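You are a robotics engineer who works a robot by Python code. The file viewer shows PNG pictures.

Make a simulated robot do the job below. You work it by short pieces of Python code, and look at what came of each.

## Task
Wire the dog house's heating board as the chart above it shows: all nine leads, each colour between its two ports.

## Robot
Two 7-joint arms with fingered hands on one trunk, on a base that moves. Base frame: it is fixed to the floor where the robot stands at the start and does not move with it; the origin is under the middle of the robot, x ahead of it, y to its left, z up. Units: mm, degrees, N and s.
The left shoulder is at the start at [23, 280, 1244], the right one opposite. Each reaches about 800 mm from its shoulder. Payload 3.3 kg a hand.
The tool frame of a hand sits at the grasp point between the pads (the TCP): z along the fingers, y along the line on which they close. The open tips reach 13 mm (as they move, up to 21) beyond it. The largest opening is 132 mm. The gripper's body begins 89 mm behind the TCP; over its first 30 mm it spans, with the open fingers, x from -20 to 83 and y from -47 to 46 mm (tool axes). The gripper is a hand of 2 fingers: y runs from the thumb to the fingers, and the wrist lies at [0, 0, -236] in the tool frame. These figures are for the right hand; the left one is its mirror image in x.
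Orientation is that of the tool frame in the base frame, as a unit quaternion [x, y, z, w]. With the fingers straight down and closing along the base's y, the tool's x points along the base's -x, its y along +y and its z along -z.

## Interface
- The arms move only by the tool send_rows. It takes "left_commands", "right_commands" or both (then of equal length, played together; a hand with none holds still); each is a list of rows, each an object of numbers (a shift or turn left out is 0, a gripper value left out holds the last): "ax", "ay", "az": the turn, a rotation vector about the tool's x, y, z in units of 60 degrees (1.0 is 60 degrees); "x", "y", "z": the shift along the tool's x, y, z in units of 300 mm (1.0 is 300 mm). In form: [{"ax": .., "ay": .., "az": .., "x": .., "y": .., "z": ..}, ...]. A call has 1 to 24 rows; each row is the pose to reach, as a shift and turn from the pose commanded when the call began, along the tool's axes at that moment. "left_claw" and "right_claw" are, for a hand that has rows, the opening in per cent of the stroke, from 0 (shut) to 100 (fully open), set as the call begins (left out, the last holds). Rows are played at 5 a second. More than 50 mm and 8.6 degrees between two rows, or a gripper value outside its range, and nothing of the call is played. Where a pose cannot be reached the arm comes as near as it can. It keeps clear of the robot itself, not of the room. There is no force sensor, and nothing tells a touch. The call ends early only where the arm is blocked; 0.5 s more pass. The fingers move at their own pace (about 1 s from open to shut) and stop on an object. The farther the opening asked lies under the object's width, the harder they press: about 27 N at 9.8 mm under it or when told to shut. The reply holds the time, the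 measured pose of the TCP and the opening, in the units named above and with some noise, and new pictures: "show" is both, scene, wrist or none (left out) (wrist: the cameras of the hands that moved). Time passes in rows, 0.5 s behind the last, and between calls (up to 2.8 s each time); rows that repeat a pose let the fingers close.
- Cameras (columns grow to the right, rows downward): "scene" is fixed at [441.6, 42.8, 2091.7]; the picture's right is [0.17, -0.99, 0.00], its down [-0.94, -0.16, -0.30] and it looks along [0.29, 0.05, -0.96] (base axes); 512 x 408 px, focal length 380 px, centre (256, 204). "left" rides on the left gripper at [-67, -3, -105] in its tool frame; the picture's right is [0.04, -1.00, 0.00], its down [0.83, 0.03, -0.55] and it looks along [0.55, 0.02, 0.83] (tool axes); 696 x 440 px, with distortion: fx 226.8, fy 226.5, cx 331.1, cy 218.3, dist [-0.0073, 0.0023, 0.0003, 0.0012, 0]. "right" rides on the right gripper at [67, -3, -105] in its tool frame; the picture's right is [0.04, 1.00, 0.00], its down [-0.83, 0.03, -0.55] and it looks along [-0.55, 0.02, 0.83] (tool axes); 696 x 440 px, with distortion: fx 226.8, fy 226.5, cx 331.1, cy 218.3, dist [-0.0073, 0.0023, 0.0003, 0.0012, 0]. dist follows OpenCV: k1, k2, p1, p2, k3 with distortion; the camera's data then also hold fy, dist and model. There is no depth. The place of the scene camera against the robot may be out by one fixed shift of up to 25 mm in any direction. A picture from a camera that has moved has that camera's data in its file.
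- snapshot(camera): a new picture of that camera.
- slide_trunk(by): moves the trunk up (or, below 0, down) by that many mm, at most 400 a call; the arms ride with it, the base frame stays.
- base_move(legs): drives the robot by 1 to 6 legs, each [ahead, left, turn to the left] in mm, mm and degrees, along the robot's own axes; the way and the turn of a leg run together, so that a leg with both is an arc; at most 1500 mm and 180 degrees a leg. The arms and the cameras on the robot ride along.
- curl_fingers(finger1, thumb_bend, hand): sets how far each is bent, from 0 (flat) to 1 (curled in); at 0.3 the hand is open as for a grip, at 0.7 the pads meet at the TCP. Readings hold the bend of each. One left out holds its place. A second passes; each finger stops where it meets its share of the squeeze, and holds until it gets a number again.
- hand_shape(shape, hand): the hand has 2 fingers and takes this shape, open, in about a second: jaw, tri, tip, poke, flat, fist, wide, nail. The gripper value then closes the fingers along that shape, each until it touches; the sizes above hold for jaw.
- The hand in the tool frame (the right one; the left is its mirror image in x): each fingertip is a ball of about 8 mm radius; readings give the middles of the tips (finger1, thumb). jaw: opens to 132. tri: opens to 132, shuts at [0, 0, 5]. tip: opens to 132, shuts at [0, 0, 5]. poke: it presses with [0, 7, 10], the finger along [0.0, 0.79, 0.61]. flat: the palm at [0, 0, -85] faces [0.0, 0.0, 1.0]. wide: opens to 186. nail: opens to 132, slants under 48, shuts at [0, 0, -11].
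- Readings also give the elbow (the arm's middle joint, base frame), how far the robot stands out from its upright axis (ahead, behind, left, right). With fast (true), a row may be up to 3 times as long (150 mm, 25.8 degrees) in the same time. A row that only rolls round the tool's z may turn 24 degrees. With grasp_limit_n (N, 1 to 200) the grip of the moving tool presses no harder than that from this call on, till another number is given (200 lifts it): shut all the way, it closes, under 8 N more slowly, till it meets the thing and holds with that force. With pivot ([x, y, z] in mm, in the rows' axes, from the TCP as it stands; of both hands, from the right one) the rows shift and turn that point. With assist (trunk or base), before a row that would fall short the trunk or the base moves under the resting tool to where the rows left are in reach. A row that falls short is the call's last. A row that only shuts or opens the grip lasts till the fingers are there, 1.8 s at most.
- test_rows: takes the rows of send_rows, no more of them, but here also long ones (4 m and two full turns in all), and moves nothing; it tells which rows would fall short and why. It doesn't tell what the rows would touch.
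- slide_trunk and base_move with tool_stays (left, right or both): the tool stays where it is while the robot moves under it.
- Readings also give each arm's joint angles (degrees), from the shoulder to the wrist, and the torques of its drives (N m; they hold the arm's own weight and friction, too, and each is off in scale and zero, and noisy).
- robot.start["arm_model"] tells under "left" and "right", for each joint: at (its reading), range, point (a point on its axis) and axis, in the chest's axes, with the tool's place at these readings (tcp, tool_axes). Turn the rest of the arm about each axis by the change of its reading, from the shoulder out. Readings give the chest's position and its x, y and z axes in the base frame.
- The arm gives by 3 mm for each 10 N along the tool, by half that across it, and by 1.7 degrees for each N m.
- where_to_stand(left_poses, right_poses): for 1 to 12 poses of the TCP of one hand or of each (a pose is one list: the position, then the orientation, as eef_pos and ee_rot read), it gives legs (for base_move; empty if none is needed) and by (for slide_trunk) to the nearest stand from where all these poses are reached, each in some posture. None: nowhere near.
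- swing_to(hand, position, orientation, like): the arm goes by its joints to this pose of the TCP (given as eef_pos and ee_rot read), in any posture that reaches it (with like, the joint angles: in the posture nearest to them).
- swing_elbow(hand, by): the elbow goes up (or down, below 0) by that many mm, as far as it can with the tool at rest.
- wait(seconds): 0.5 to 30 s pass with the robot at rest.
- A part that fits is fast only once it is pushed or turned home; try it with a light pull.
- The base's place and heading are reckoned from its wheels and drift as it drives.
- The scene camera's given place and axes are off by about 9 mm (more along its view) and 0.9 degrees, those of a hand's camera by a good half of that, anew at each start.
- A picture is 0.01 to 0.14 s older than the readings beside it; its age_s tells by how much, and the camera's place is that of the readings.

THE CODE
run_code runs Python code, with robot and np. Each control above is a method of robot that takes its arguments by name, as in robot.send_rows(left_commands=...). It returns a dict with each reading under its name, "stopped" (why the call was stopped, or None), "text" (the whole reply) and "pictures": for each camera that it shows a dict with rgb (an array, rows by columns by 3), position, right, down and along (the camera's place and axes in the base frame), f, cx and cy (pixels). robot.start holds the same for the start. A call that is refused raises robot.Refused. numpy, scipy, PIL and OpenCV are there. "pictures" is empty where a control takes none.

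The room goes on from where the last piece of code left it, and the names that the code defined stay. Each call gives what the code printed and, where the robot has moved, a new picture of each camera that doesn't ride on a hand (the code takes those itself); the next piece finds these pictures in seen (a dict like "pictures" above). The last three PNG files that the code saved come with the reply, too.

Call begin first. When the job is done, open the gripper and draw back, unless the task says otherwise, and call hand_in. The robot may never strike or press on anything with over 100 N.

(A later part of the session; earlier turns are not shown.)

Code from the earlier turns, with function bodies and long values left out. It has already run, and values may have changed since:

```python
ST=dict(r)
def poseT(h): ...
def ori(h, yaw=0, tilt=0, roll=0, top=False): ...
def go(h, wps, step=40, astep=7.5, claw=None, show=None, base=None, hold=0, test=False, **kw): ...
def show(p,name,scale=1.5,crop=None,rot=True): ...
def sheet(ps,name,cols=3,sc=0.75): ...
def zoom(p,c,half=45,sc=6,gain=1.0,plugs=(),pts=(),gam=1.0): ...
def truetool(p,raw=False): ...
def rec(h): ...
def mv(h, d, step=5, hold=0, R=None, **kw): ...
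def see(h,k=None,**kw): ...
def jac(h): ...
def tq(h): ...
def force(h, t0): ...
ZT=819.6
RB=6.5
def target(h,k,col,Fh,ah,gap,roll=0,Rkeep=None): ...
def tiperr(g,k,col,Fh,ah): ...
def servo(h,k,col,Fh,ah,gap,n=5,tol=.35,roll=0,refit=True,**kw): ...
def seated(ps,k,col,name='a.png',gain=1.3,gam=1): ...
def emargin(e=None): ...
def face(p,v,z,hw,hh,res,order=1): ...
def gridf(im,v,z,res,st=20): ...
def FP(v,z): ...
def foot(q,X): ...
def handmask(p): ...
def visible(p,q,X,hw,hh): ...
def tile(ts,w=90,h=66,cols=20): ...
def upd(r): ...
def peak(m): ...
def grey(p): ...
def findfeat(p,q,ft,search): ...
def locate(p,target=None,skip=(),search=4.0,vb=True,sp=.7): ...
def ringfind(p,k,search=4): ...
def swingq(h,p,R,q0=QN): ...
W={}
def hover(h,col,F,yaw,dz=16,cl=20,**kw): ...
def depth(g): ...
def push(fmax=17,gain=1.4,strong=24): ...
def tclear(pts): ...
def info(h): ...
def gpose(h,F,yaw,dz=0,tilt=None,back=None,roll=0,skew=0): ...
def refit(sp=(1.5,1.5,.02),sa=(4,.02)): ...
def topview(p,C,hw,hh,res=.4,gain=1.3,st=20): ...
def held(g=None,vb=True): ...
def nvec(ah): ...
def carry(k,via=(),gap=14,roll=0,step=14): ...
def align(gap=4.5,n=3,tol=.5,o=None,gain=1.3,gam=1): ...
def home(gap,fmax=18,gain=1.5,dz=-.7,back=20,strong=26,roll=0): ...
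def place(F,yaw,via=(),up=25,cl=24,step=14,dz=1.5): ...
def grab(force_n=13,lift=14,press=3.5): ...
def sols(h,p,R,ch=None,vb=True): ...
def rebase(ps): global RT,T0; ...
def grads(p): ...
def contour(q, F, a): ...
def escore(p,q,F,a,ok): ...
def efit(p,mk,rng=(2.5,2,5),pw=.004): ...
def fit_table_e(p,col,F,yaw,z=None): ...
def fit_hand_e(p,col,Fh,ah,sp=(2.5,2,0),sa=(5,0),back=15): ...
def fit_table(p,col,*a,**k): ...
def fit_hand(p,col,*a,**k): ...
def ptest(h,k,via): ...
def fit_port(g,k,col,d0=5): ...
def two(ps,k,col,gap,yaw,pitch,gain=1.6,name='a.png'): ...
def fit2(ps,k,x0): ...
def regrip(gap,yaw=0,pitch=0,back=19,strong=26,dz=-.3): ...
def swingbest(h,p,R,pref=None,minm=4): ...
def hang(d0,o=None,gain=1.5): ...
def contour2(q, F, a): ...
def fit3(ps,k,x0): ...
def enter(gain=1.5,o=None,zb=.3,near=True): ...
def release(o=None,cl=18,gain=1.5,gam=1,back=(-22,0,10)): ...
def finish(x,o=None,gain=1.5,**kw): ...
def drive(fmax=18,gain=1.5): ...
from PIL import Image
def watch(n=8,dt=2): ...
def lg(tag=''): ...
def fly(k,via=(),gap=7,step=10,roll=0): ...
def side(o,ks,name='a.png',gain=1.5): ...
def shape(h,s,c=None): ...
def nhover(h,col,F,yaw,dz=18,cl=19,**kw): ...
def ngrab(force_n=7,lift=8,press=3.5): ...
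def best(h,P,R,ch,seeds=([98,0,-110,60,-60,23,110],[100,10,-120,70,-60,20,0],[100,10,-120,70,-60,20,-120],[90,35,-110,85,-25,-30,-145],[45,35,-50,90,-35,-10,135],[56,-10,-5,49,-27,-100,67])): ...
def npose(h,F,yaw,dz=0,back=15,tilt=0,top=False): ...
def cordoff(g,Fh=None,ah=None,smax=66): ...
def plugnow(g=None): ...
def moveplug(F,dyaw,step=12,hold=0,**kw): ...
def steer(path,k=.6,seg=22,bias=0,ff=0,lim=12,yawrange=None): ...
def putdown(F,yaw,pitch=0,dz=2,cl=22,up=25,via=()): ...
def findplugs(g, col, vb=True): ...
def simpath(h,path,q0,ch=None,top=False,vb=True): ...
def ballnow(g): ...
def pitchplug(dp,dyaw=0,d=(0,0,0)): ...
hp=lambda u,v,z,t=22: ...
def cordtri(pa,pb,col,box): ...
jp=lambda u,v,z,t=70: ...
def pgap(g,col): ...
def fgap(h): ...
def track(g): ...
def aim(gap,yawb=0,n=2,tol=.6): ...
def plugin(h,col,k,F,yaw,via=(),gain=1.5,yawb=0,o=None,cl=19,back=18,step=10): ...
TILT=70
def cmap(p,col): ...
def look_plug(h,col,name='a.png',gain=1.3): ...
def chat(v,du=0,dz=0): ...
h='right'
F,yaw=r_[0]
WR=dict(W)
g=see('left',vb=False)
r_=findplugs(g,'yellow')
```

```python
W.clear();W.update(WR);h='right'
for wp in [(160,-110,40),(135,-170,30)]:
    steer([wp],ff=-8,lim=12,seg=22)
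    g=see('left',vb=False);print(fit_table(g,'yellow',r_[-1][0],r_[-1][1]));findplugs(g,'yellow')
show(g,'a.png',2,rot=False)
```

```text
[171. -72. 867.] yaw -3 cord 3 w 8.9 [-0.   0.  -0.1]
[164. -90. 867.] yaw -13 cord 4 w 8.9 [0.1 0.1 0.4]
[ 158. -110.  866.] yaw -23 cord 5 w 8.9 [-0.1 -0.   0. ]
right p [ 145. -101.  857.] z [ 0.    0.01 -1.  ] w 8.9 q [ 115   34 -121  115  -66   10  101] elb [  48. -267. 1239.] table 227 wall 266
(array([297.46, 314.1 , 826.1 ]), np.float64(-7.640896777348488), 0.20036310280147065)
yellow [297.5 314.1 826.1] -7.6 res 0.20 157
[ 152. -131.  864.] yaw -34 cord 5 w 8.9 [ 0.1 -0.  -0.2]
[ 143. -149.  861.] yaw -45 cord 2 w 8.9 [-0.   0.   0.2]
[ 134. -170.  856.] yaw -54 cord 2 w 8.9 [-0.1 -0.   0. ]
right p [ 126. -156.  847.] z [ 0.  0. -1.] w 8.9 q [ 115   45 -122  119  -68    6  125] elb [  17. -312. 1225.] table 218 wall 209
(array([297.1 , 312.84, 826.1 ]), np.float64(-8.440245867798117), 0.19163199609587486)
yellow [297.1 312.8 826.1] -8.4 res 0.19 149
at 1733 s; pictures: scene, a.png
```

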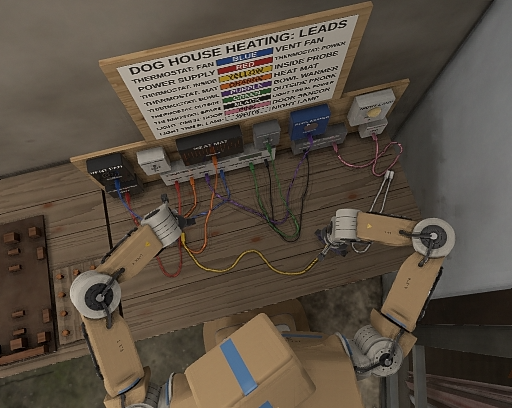

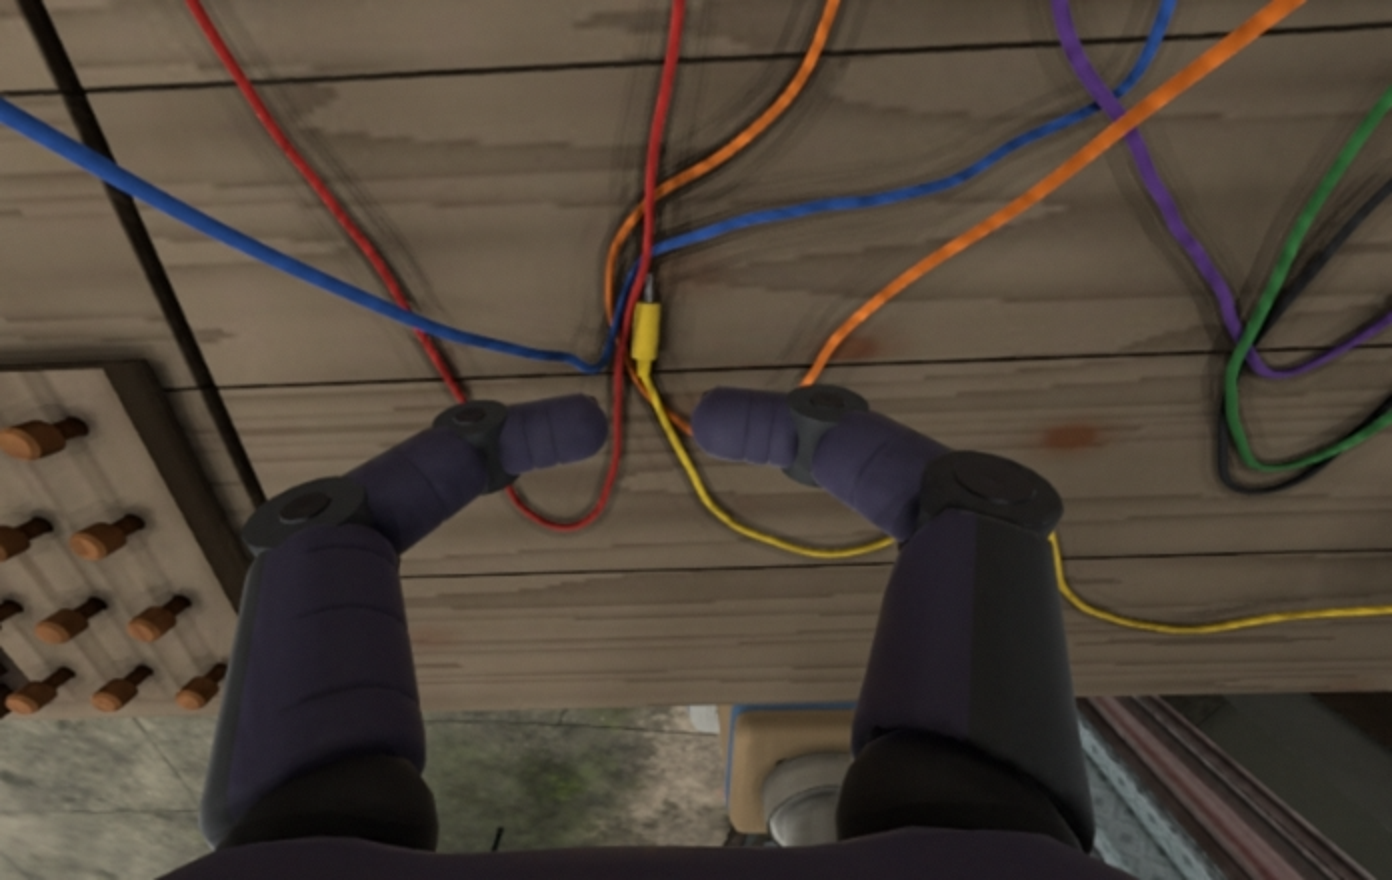

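```python
WR=dict(W)
go('left',((215,300,930),ori('left',20,0,top=True)),step=20,claw=30,hold=2);info('left')
g=see('left',vb=False)
Image.fromarray(topview(g,(240,280),110,110,res=.25,st=20)).save('a.png')
```

```text
left p [215. 300. 930.] z [ 0.  0. -1.] w 37.3 q [ 120   12 -116   91  -70   27  -80] elb [  91.  464. 1280.] table 303
at 1734 s; pictures: scene, a.png
```

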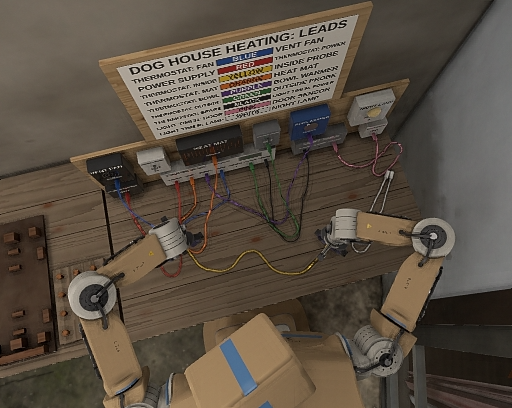

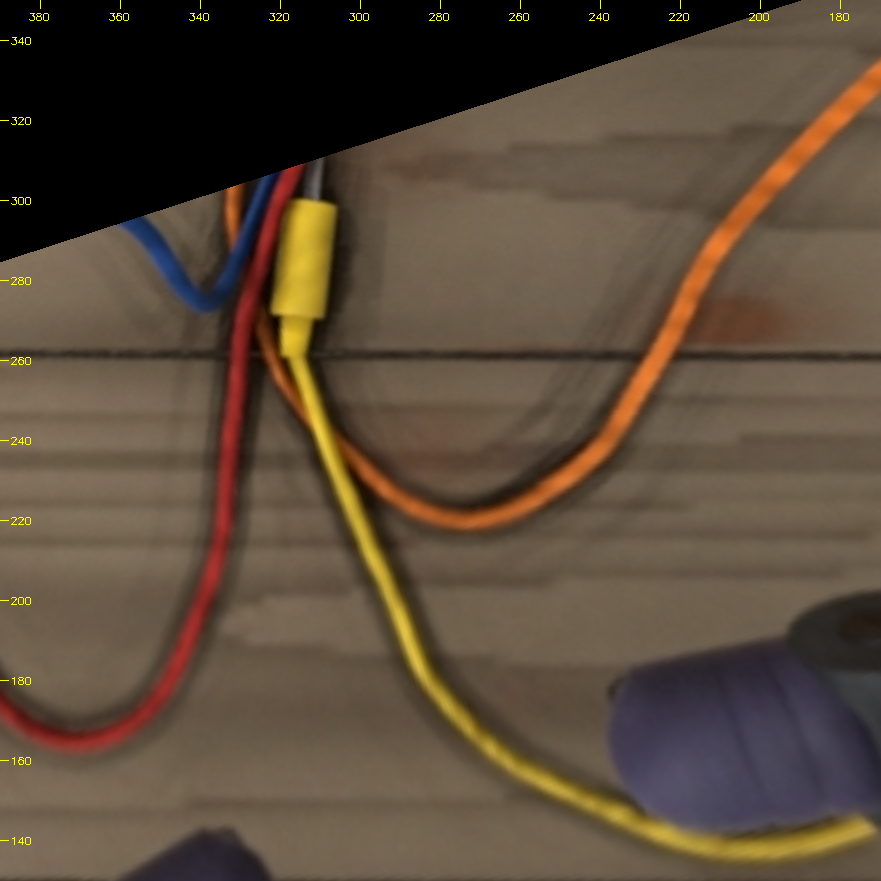

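```python
hl='left'
go(hl,npose(hl,(196,291),8,20,back=0,top=True),step=15,claw=15,hold=2)
go(hl,npose(hl,(196,291),8,3,back=0,top=True),step=6,hold=1)
t0=tq(hl)
for i in range(5):
    mv(hl,[0,0,-1.2]);f=force(hl,t0)
    if f[2]<-2.5:break
print(i,f,poseT(hl)[0]);mv(hl,[0,0,1.5])
ims=[]
for i in range(3):
    g=see(hl,vb=False);ims.append(g)
    mv(hl,[1,-20,0],step=5,hold=1);print(force(hl,t0),poseT(hl)[0])
g=see(hl,vb=False);ims.append(g);sheet(ims,'a.png',2,1.2);findplugs(g,'yellow')
```

```text
2 [ 0.38  0.55 -2.75] [196.29 289.98 817.  ]
[0.1  0.03 0.14] [194.48 270.87 817.1 ]
[-0.01 -0.28 -0.79] [198.56 250.46 818.3 ]
[ 0.54 -0.19 -1.1 ] [199.3  229.68 818.3 ]
yellow [278.9 296.6 826.1] -11.8 res 0.18 85
at 1743 s; pictures: scene, a.png
```

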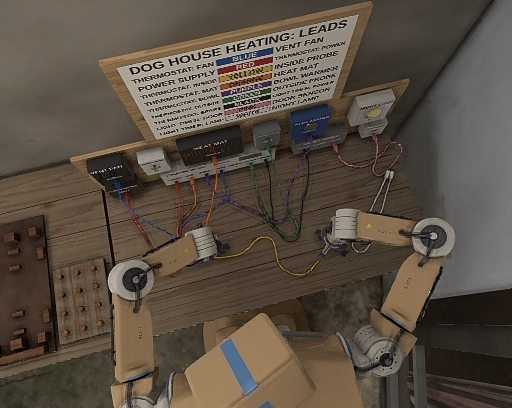

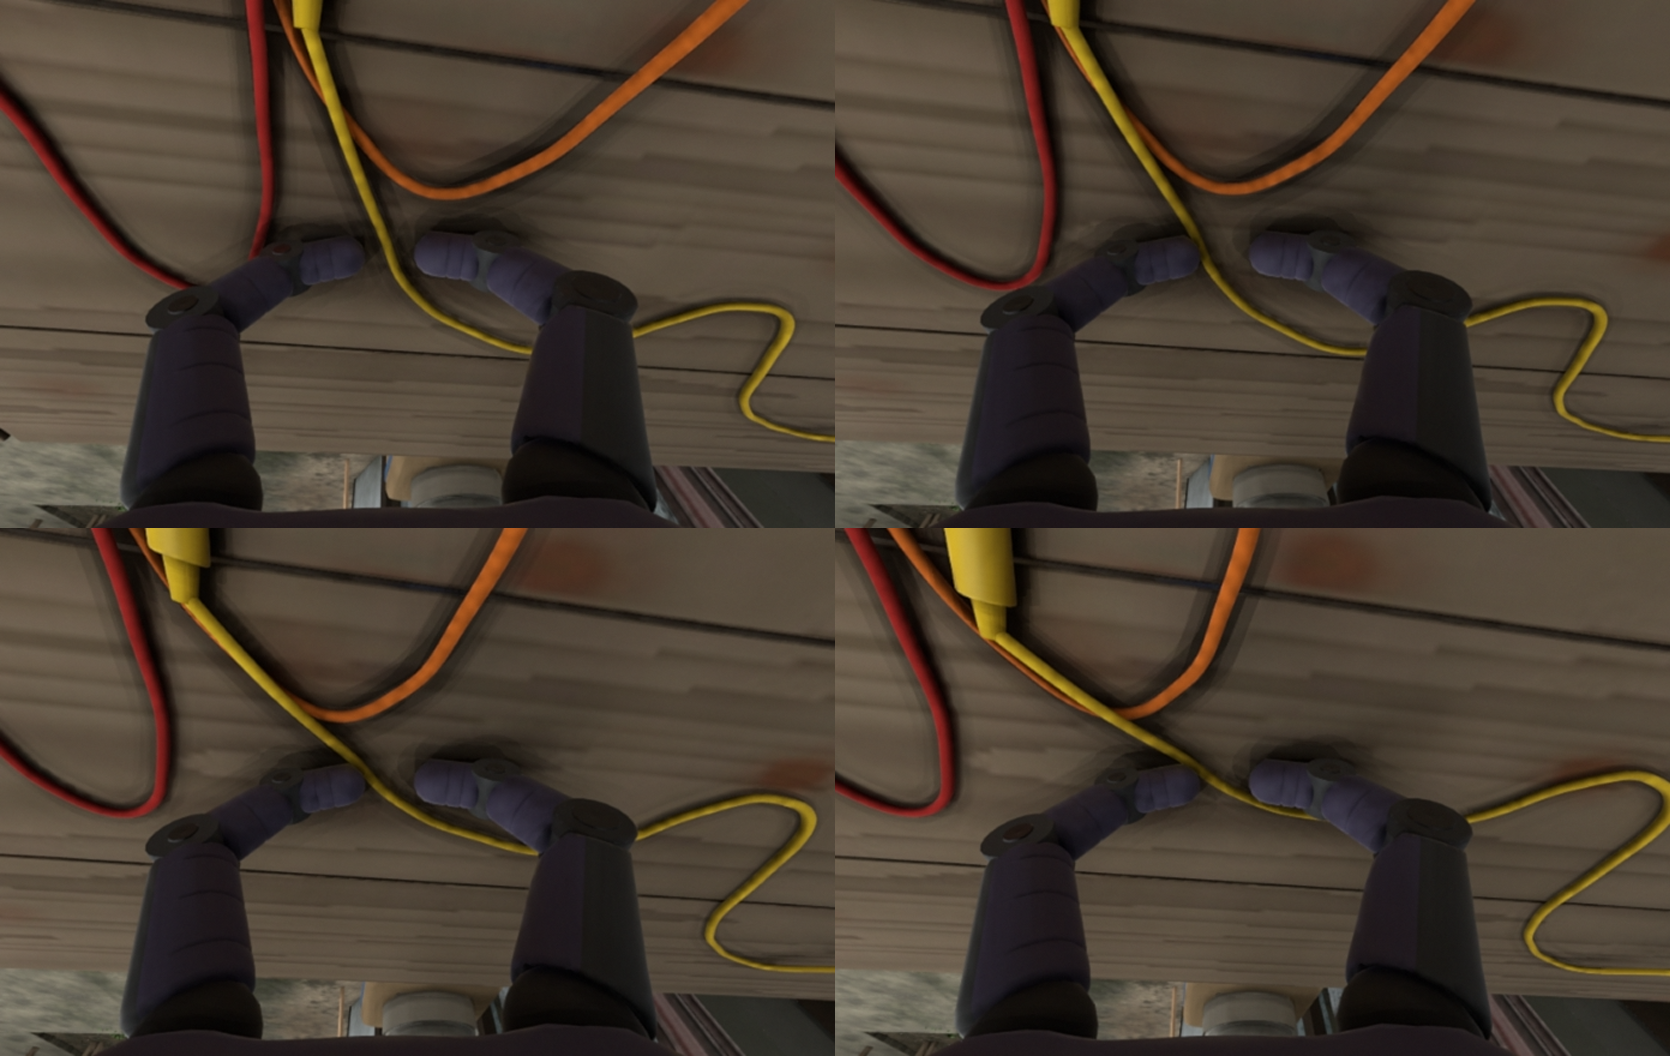

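```python
mv(hl,[0,5,2],step=5);mv(hl,[0,0,30],step=10)
go(hl,npose(hl,(285,290),-8,55,top=True),step=15,claw=14,hold=2)
g=see(hl,vb=False);r_=findplugs(g,'yellow');show(g,'a.png',2,rot=False)
```

```text
yellow [276.4 299.2 826.1] -11.6 res 0.22 123
at 1747 s; pictures: scene, a.png
```

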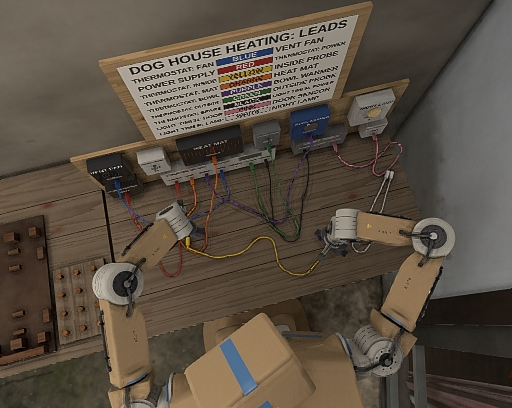

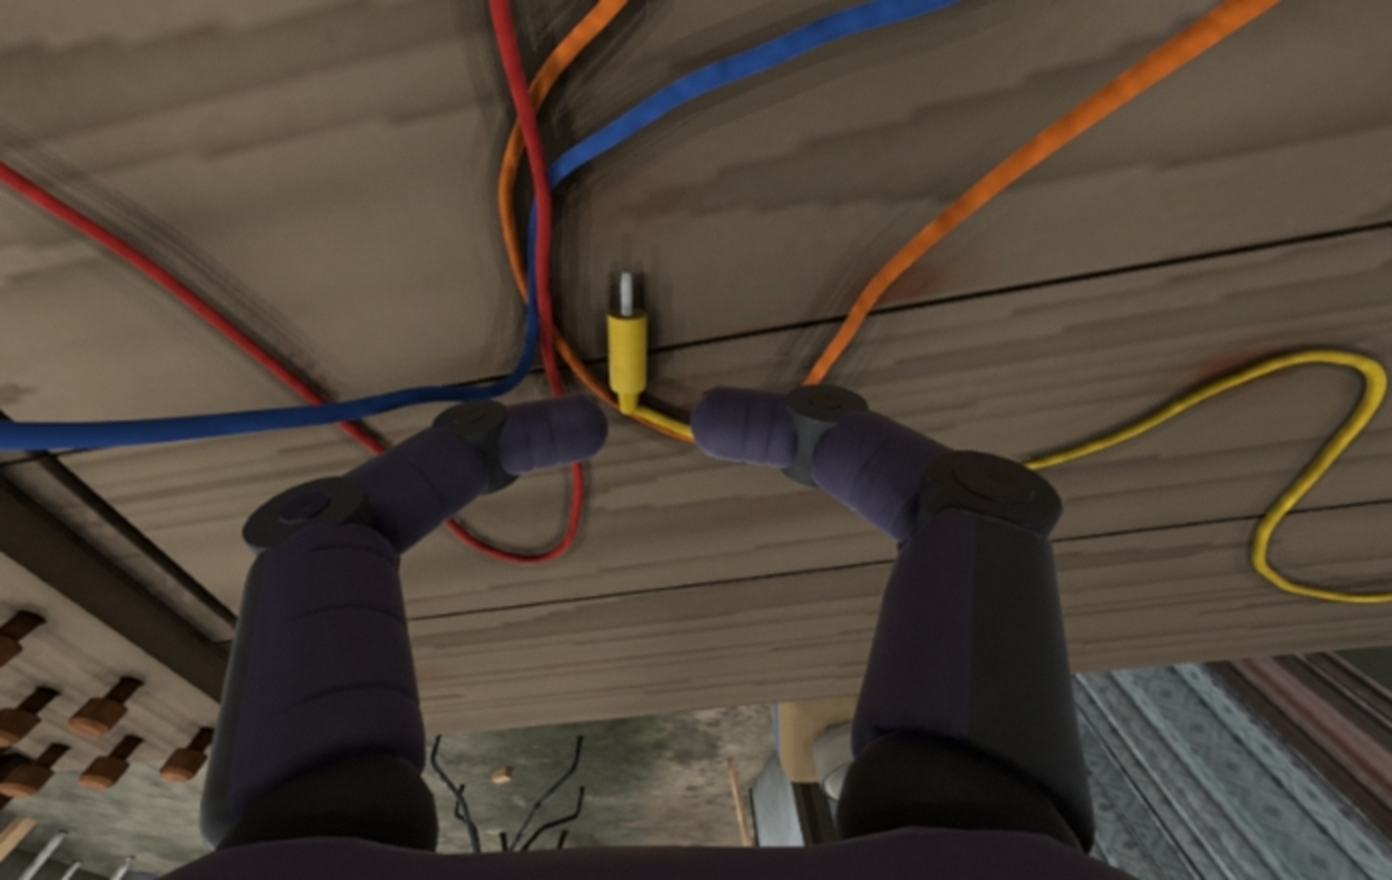

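```python
F,yaw=r_[0];h='left'
g=nhover(h,'yellow',F,yaw,cl=14,top=True,back=12)
W['F']=W['F']+np.array([0,-1.5,0])
ngrab(7,14,press=4.5)
```

```text
left p [264. 300. 833.] z [-0.  0. -1.] w 19.3 q [ 108    4 -129   73  -58   26 -119] elb [ 112.  430. 1221.] table 207 
plug [276.72 299.59 826.1 ] -12.2 res 0.26 n 0
touch 3 [ 1.57 -0.86 -4.75] ball height 11.4 n 0
Traceback (most recent call last):
  File "code253", line 4, in <module>
    ngrab(7,14,press=4.5)
    ~~~~~^^^^^^^^^^^^^^^^
AssertionError: stopped high
at 1751 s; pictures: scene, a.png
```

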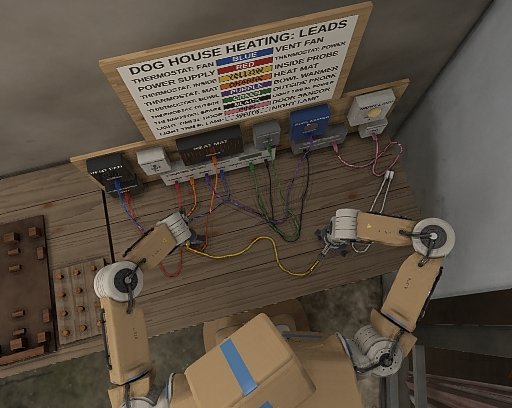

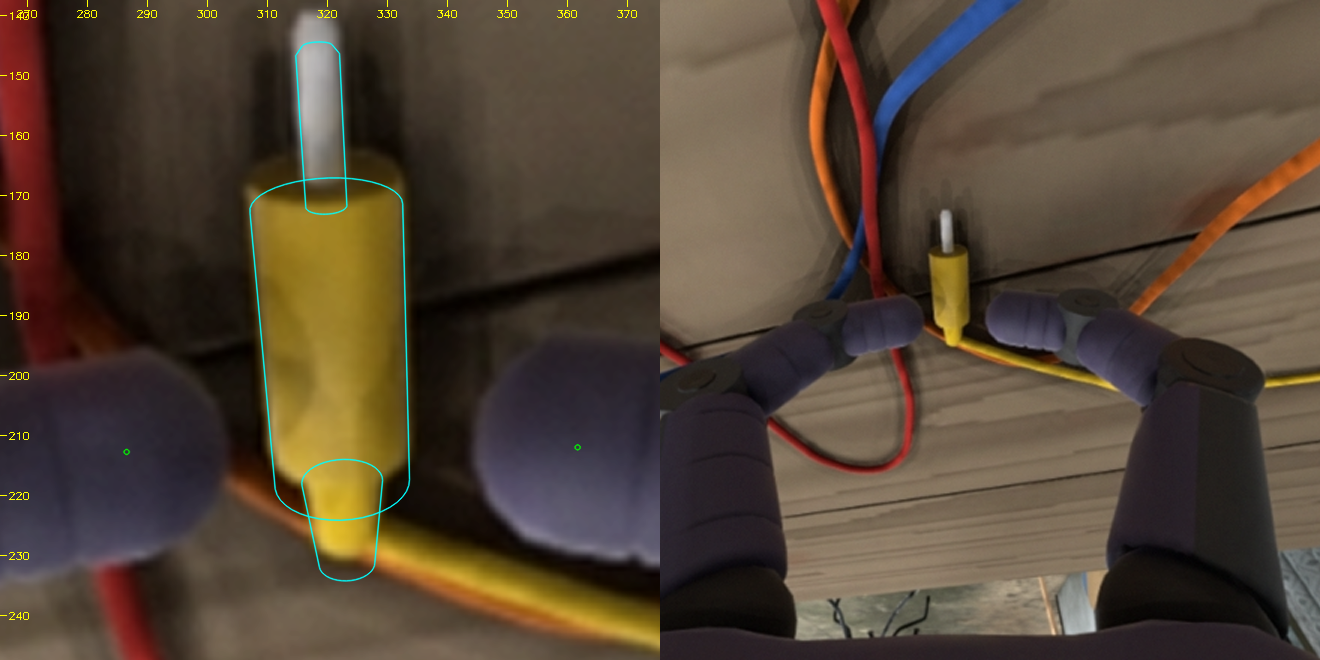

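```python
mv(h,[0,0,1.5]);mv(h,[0,-19,0],step=4,hold=1)
W['F']=W['F']+np.array([0,-15,0]);g=look_plug(h,'yellow');info(h)
```

```text
plug [270.89 280.64 826.1 ] -33.6 res 0.27 n 0
left p [265. 283. 820.] z [ 0.01  0.   -1.  ] w 18.3 q [ 106    1 -129   70  -57   25 -118] elb [ 111.  415. 1210.] table 192
at 1752 s; pictures: scene, a.png
```

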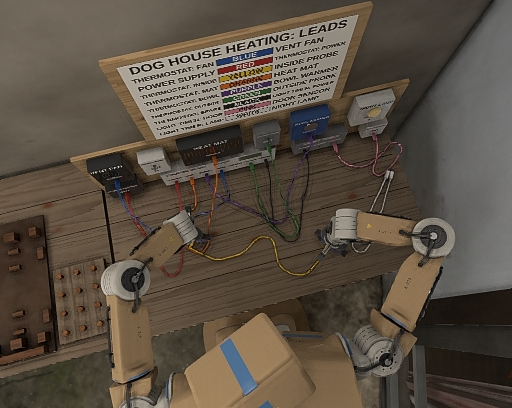

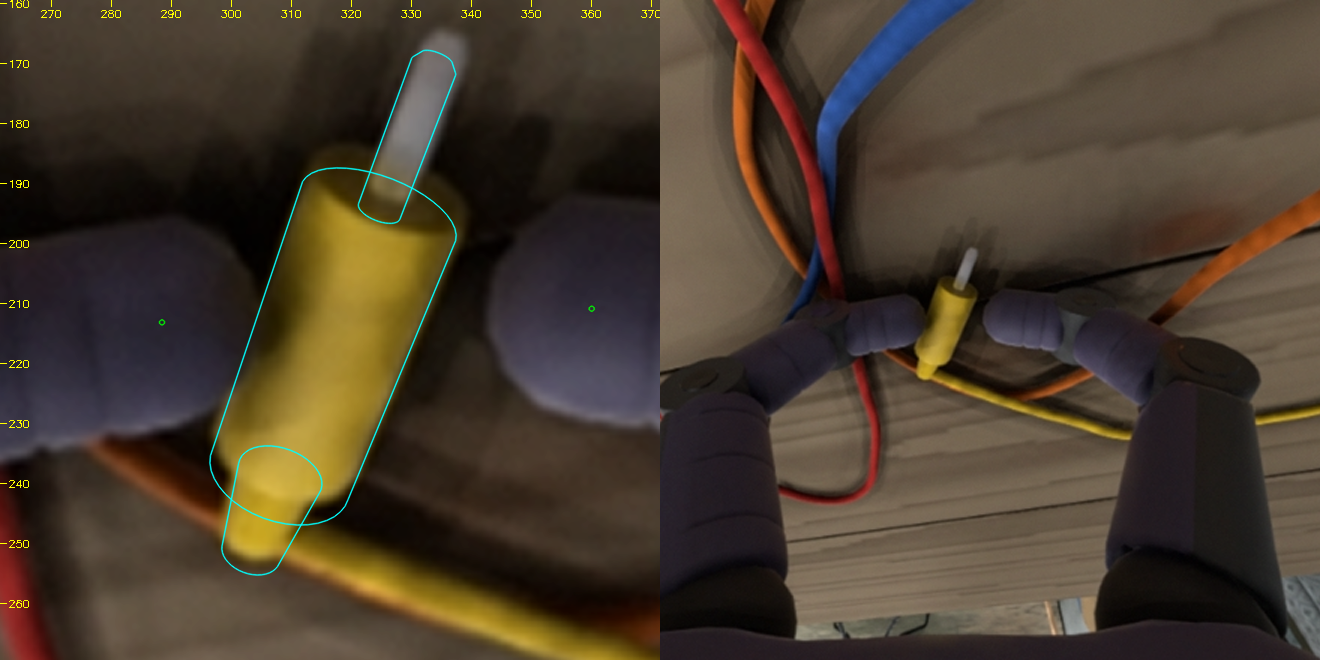

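```python
W['kw']=dict(top=True,back=14)
mv(h,[0,0,14],step=7)
g=nhover(h,'yellow',W['F'],W['yaw'],cl=16,top=True,back=14)
ngrab(7,14,press=4.5)
```

```text
left p [260. 290. 836.] z [-0.    0.01 -1.  ] w 20.5 q [ 110    2 -130   74  -56   27 -138] elb [ 109.  422. 1224.] table 207 
plug [272.02 282.45 826.1 ] -34.2 res 0.23 n 0
touch 5 [ 1.18 -0.98 -6.5 ] ball height 8.2 n 0
held [-9.51  0.28 -9.98] [-1.    0.02 -0.  ] w 10.0 ball 7.73 res 0.30 [-3.13 -0.54 -4.19]
  held t=1760 w=9.1 [ 0.44 -0.64  0.5 ] [[-0.2, 12.5, -10.9], [-0.5, -13.1, -12.5]]
at 1760 s; pictures: scene, a.png
```

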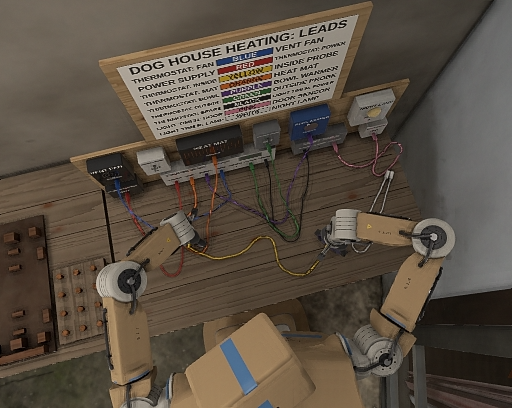

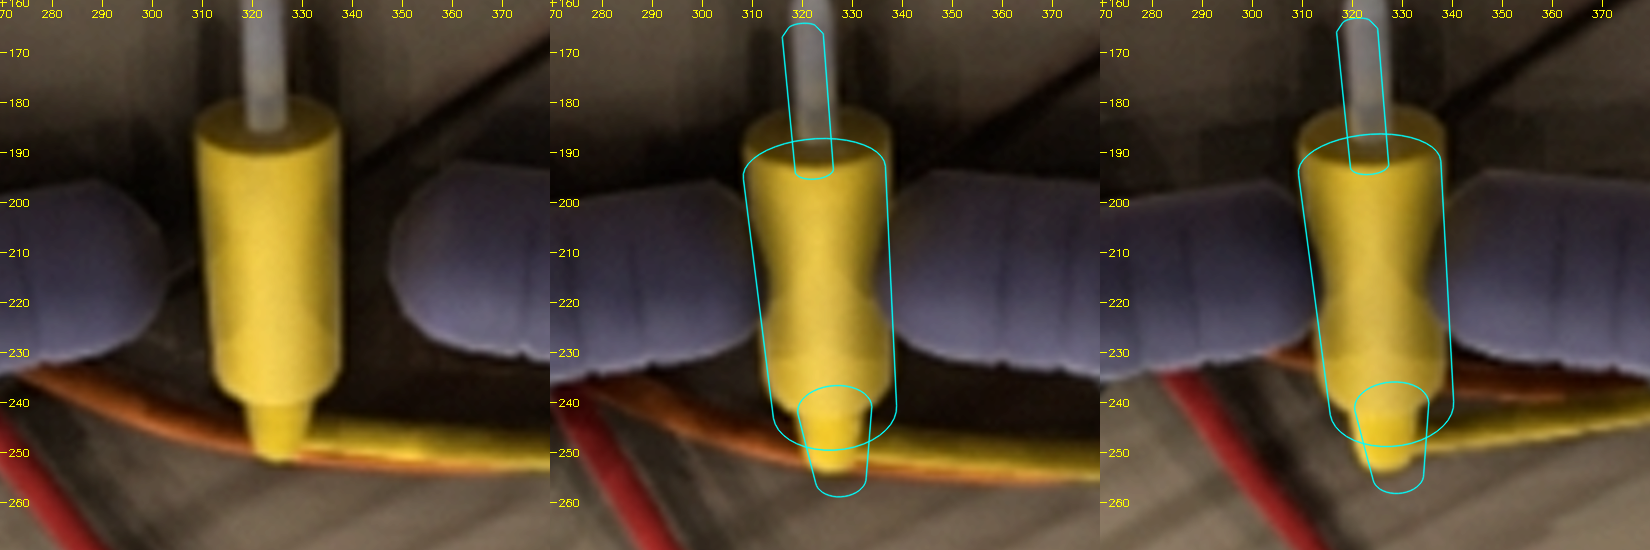

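```python
def mp(F,dyaw):
    moveplug(np.array([F[0],F[1],ZT+RB+F[2]]),dyaw);g=rec(W['h']);F1,a1,x=held(g,False);W['g']=g
    assert ST[W['h']+'_width']>3 and abs(x[1])<3 and abs(x[0])<5,x
    W.update(Fh=F1,ah=a1);F,y=plugnow();print(F.round(0),round(y),x[[0,1,3]].round(1),'cord',round(cordoff(g),0),ST[W['h']+'_width'])
mp((276,295,30),20);mp((272,312,40),22);mp((255,330,42),22);mp((235,345,42),18)
show(W['g'],'a.png',1.6,rot=False)
```

```text
[278. 294. 858.] -14 [ 1.8  0.2 -1.2] cord nan 9.1
[272. 313. 867.] 8 [ 0.2 -0.1 -0.3] cord nan 9.1
[254. 331. 866.] 29 [ 0.3  0.1 -0.4] cord nan 9.1
[234. 345. 868.] 47 [ 0.2  0.1 -0.3] cord nan 9.1
at 1765 s; pictures: scene, a.png
```

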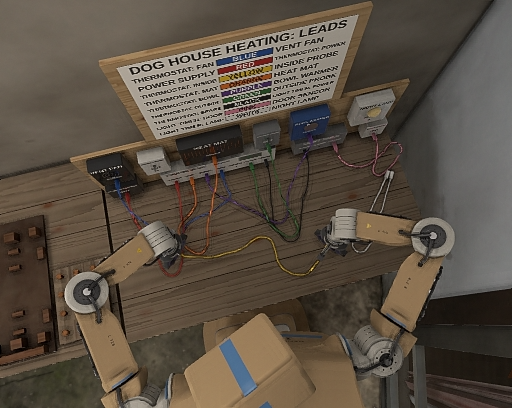

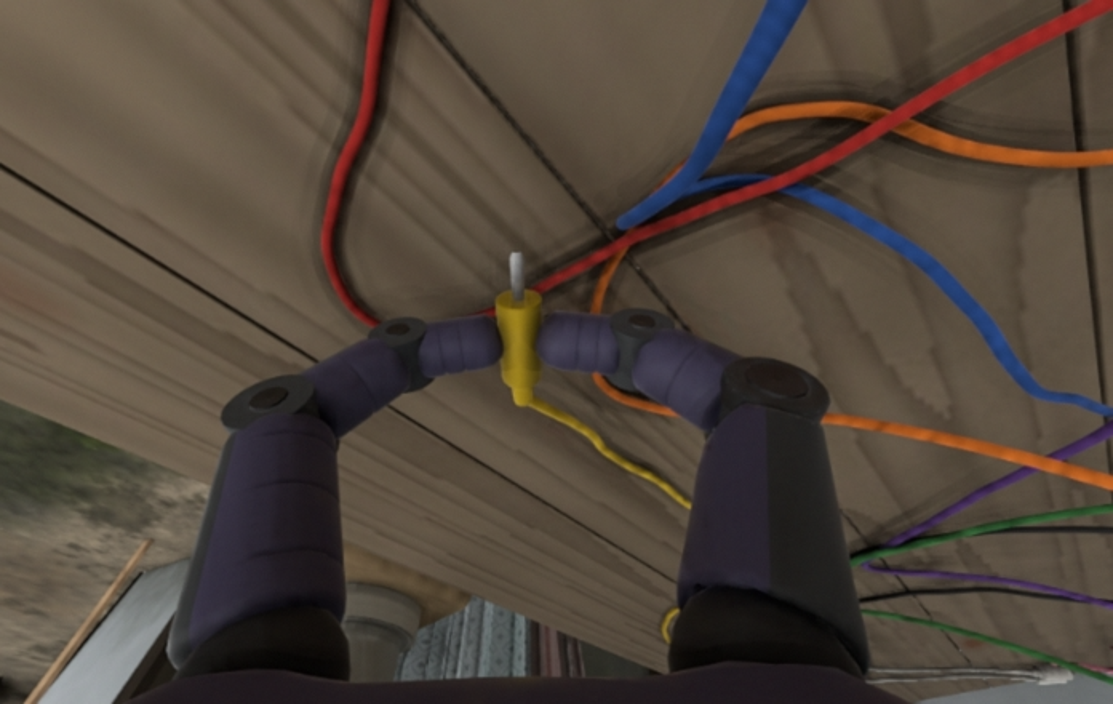

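```python
ims=[]
for F_,d in [((205,368,42),18),((170,395,35),18),((135,415,25),12)]:
    mp(F_,d);ims.append(W['g'])
sheet(ims,'a.png',2,1.2)
```

```text
[207. 366. 869.] 65 [ 0.1 -0.  -0.1] cord -33.0 9.2
[169. 396. 859.] 83 [ 0.1 -0.1  0.3] cord -16.0 9.2
[135. 414. 851.] 95 [-0.  -0.  -0.1] cord -7.0 9.2
at 1769 s; pictures: scene, a.png
```

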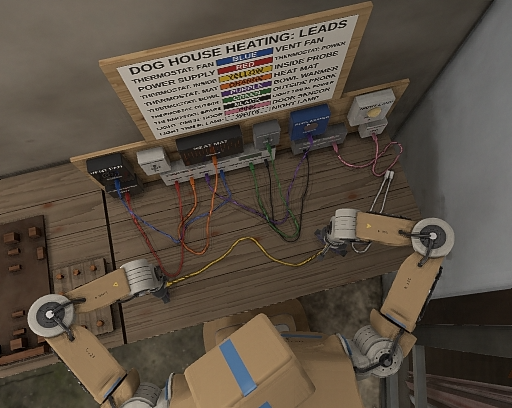

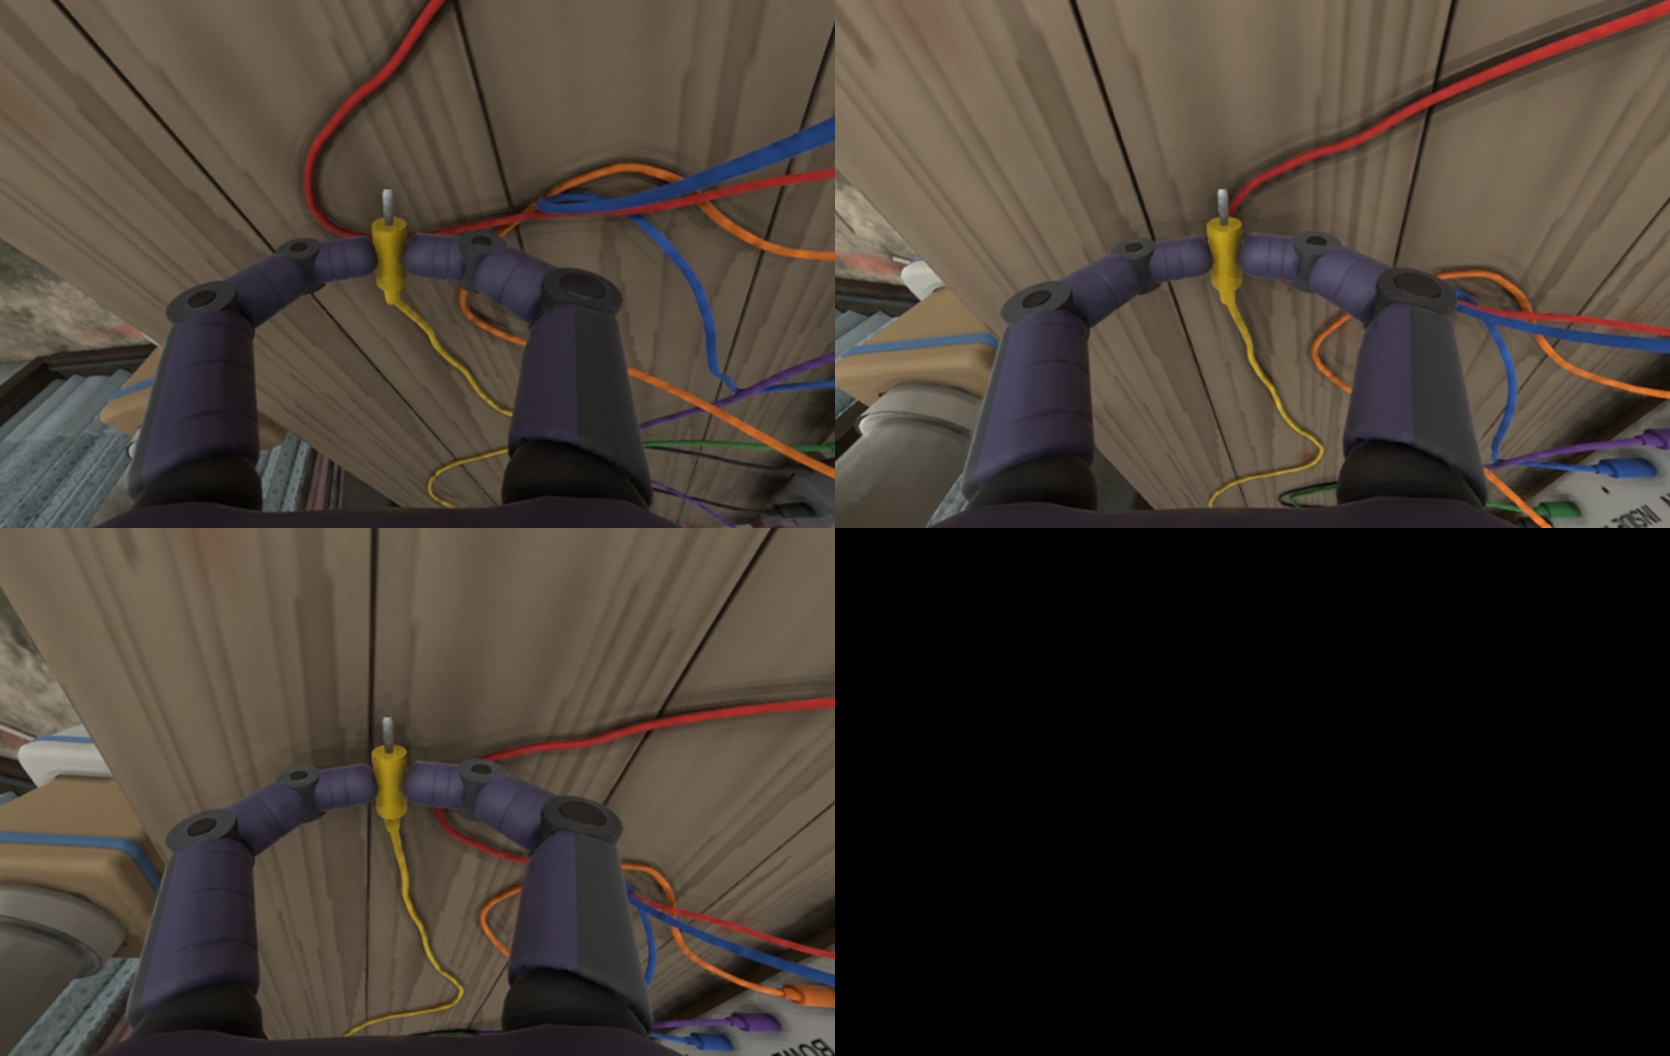

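```python
steer([(90,430,18),(50,430,14)],ff=2,lim=10,seg=22,bias=-1)
steer([(110,415,35),(185,355,40),(243,295,35),(280,265,25)],ff=-7.5,lim=12,seg=22,bias=-1)
show(W['g'],'a.png',1.6,rot=False)
```

```text
[121. 420. 849.] yaw 101 cord -3 w 9.2 [-0.   0.1  0.3]
[104. 424. 847.] yaw 104 cord -3 w 9.2 [ 0.1  0.  -0.3]
[ 90. 430. 844.] yaw 107 cord 1 w 9.2 [-0.1 -0.1  0.1]
[ 71. 431. 841.] yaw 108 cord 1 w 9.2 [0.  0.  0.2]
[ 48. 430. 842.] yaw 109 cord -0 w 9.2 [ 0.  -0.  -0.2]
left p [ 53. 418. 833.] z [ 0.01  0.01 -1.  ] w 9.2 q [ 109   41 -116  143  -71   -5   30] elb [  64.  603. 1207.] table 202 
[ 65. 426. 848.] yaw 101 cord 1 w 9.2 [-0.   0.1  0. ]
[ 79. 423. 851.] yaw 93 cord 0 w 9.2 [ 0.  -0.1  0.2]
[ 95. 418. 855.] yaw 85 cord -0 w 9.2 [ 0.1 -0.   0.1]
[110. 415. 862.] yaw 76 cord -2 w 9.2 [-0.   0.  -0.1]
[124. 403. 863.] yaw 69 cord -1 w 9.2 [-0.1 -0.  -0.2]
[141. 392. 862.] yaw 61 cord -0 w 9.2 [-0.1  0.1 -0.1]
[157. 379. 864.] yaw 53 cord -0 w 9.2 [ 0. -0.  0.]
[170. 367. 866.] yaw 45 cord -0 w 9.2 [-0.1  0.  -0.1]
[185. 355. 865.] yaw 37 cord -1 w 9.2 [-0.1  0.1 -0. ]
[198. 340. 864.] yaw 30 cord 1 w 9.2 [ 0.  -0.1  0.4]
[212. 325. 862.] yaw 22 cord 0 w 9.2 [-0.2 -0.  -0. ]
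[230. 310. 862.] yaw 13 cord 1 w 9.2 [ 0.   0.  -0.3]
[243. 293. 861.] yaw 4 cord 0 w 9.2 [ 0.  -0.1 -0.5]
[256. 287. 859.] yaw -3 cord -1 w 9.2 [0.  0.2 1.5]
[267. 275. 856.] yaw -11 cord -2 w 9.2 [-0.3 -0.2 -0.4]
[280. 265. 850.] yaw -18 cord -4 w 9.2 [-0.1  0.2 -0.9]
left p [270. 269. 840.] z [-0.   -0.01 -1.  ] w 9.2 q [ 108   -2 -129   67  -58   30 -124] elb [ 109.  398. 1218.] table 211
at 1790 s; pictures: scene, a.png
```

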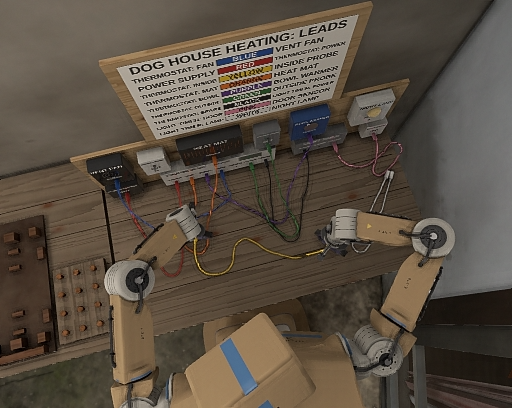

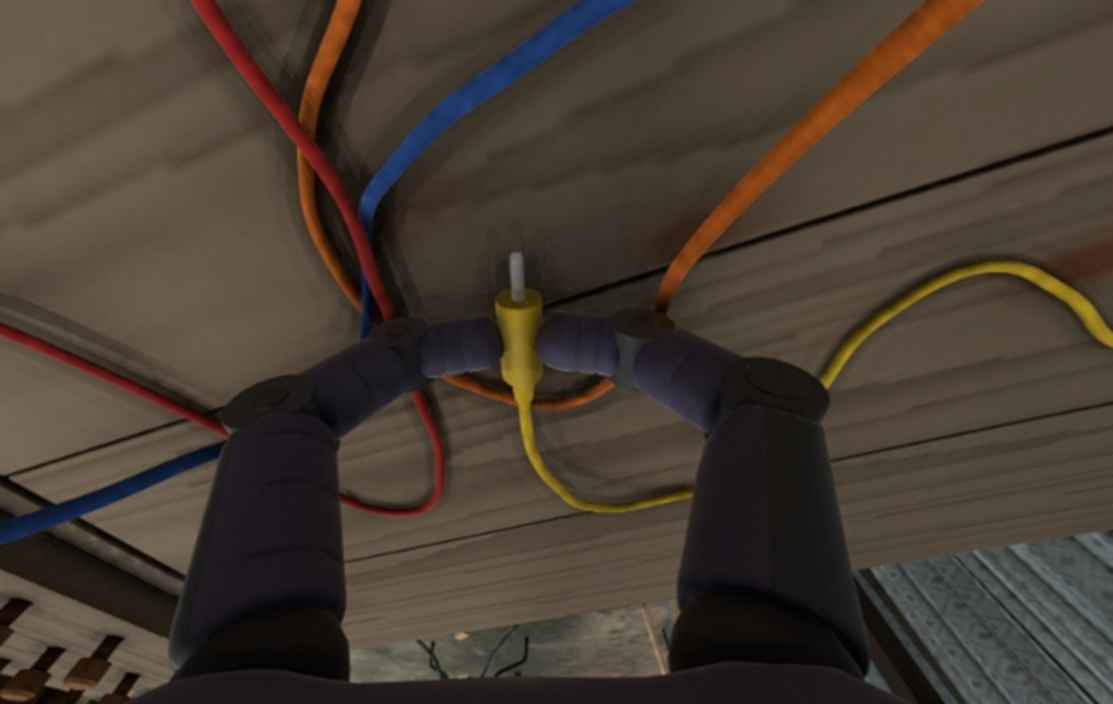

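```python
putdown((302,260),-10,dz=2,up=35,cl=18,via=[(295,260,14,-12,0)])
g=see(h,vb=False);r_=findplugs(g,'yellow');show(g,'a.png',1.6,rot=False)
F,yaw=r_[-1];sols('left',*gpose('left',F,yaw,0))
P,R=target('left','inprobe','yellow',np.array([-5,0,21]),np.array([-.34,0,.94]),0);print('inprobe');sols('left',P,R)
```

```text
left p [290. 262. 820.] z [-0.   -0.01 -1.  ] w 9.2 q [ 101   -7 -129   51  -62   32 -125] elb [ 110.  373. 1182.] table 191 
  held t=1792 w=9.2 [-0.77 -0.11  0.91] [[-0.2, 12.5, -10.9], [-0.5, -13.1, -12.5]]
yellow [302.  264.9 826.1] -9.5 res 0.19 91
   [  90.    6. -137.  110.  -41.  -87.  -94.] elb [ 119.  442. 1121.] margin 10 table 43 
   [  2.   6. -41. 111.  37. -36.  84.] elb [-152.  449.  863.] margin 29 table 18 
   [  86.    5. -131.  108.  -65.  -88.  -76.] elb [ 116.  434. 1104.] margin 16 table 43 
   [ 20.  20. -69. 109.  57. -43.  98.] elb [-75. 510. 889.] margin 27 table 15 
inprobe
   [  98.   27. -108.   94.  -34.  -58. -133.] elb [ 103.  534. 1173.] margin 39 table 199 
   [ 48.  19. -48.  95.  17. -66. 126.] elb [ 46. 506. 973.] margin 42 table 98 
   [ 41.   7. -35.  94.  29. -62.  98.] elb [ 27. 452. 941.] margin 30 table 66 
   [ 112.   17. -130.   94.  -35.  -52. -110.] elb [ 105.  491. 1233.] margin 17 table 199
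at 1794 s; pictures: scene, a.png
```

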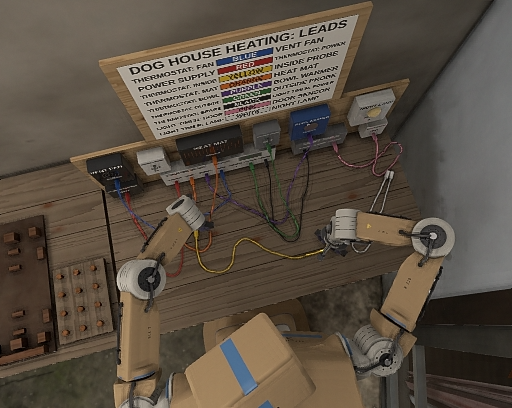

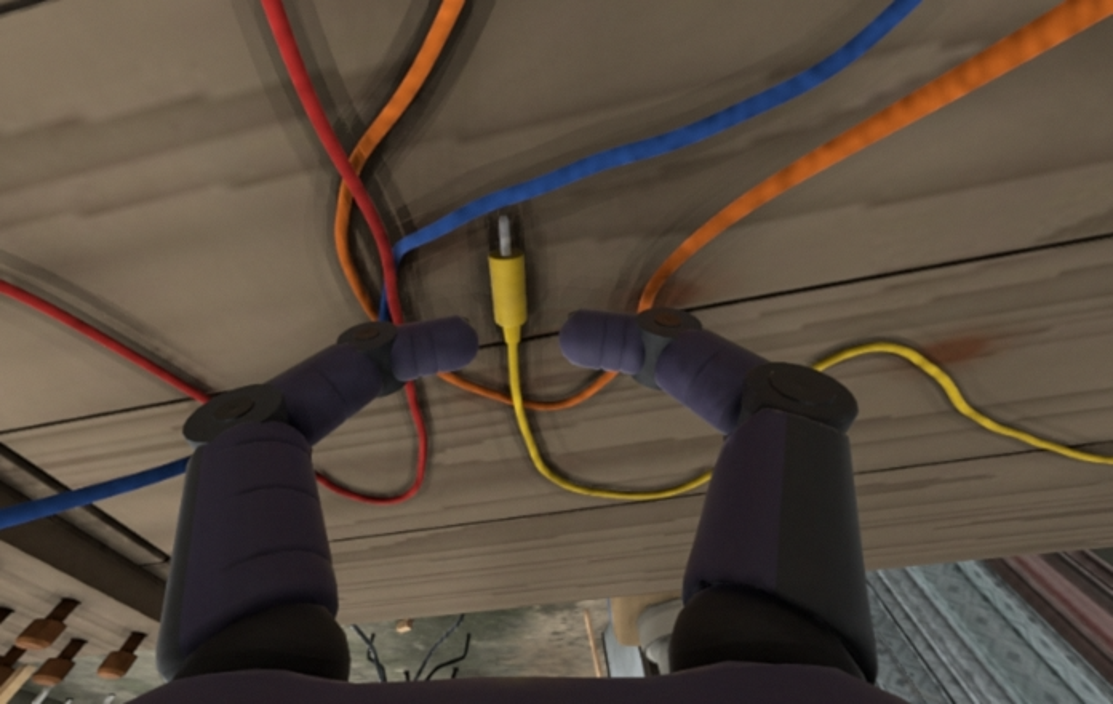

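```python
mv(h,[-30,0,80],step=25);shape(h,'jaw',30)
swingq(h,*gpose(h,F,yaw,105),[95,12,-130,110,-45,-75,-95])
g=see(h,vb=False);r_=findplugs(g,'yellow');show(g,'a.png',1.6,rot=False)
F,yaw=min(r_,key=lambda t:np.hypot(t[0][0]-302,t[0][1]-265))
via=[((283,267,900),ori(h,-8,TILT,top=True)),((325,285,960),ori(h,0,TILT,top=True)),((385,320,988),ori(h,3,TILT,top=True))]
W.update(F=F,yaw=yaw,kw=dict(back=18));print(ptest(h,'inprobe',via))
```

```text
plan [  76.   30.  -93.  126.  -46.  -88. -133.] 0.1 [  86.  550. 1078.] 18
left p [279. 270. 934.] z [ 0.93 -0.16 -0.34] w 39.6 q [  72   30  -88  127  -50  -89 -134] elb [  82.  553. 1064.] table 149 
yellow [302.6 303.7 826.1] 1.8 res 0.18 179
every row is in reach
True
at 1802 s; pictures: scene, a.png
```

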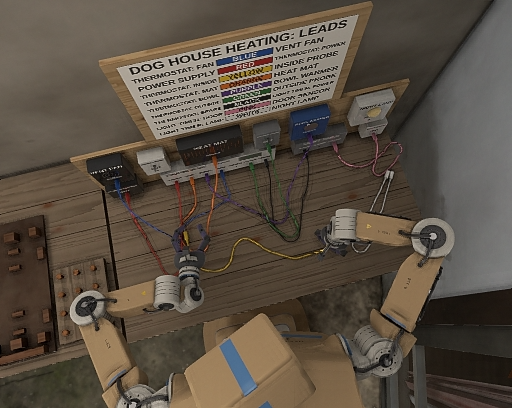

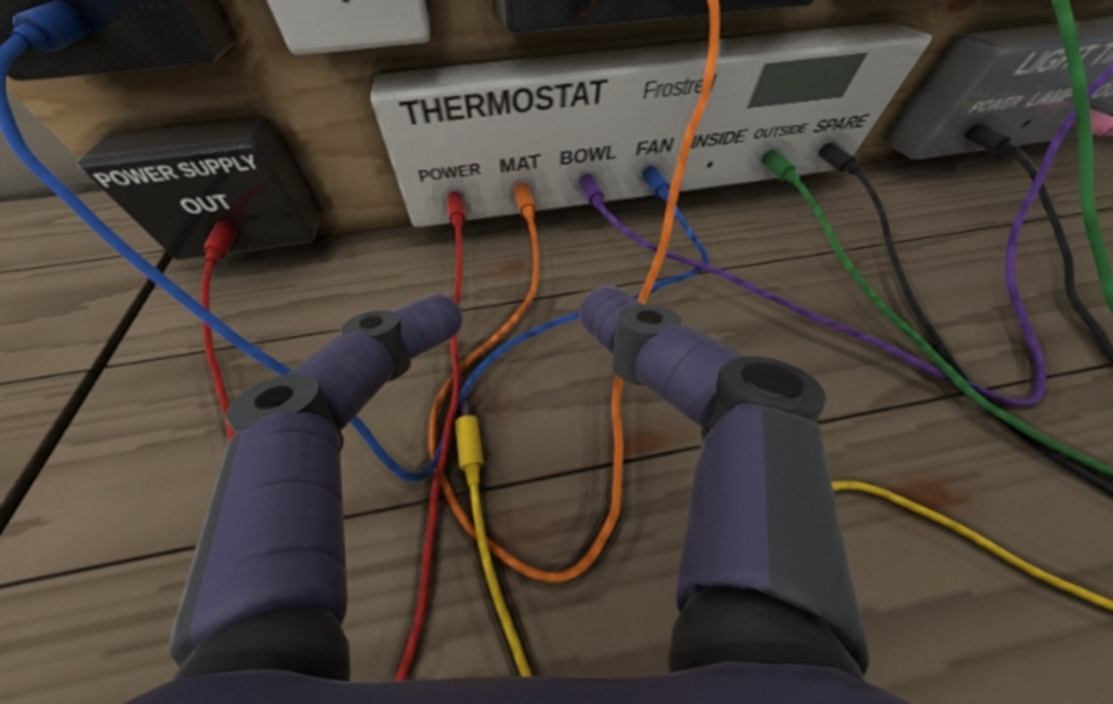

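```python
go(h,gpose(h,F,0,45,back=19),step=20,claw=19,hold=2,grasp_limit_n=13)
g=hover(h,'yellow',F,yaw,cl=19,back=19)
F0=W['F'].copy()
go(h,gpose(h,F0+np.array([0,-4.5,0]),0,11,back=19),base=truetool(g),step=5,hold=1)
t0=tq(h)
for i in range(9):
    mv(h,[0,0,-1.3]);f=force(h,t0)
    if f[2]<-2.5:break
g=see(h,vb=False);tp,tR=truetool(g);print(i,f,'ball',(tp+4.8*tR[:,2])-[0,0,ZT])
sheet([zoom(g,np.array([325,205]),80,5,1.4,[],g['tips'])],'b.png',1,1)
```

```text
left p [282. 303. 849.] z [ 0.94  0.04 -0.34] w 24.2 q [  71   22 -105  112  -51  -98 -114] elb [  87.  516. 1045.] table 63 
plug [301.84 301.61 826.1 ] -2.2 res 0.14 n 0
4 [ 0.07  0.22 -4.07] ball [282.48 295.56  13.96]
at 1809 s; pictures: scene, a.png, b.png
```

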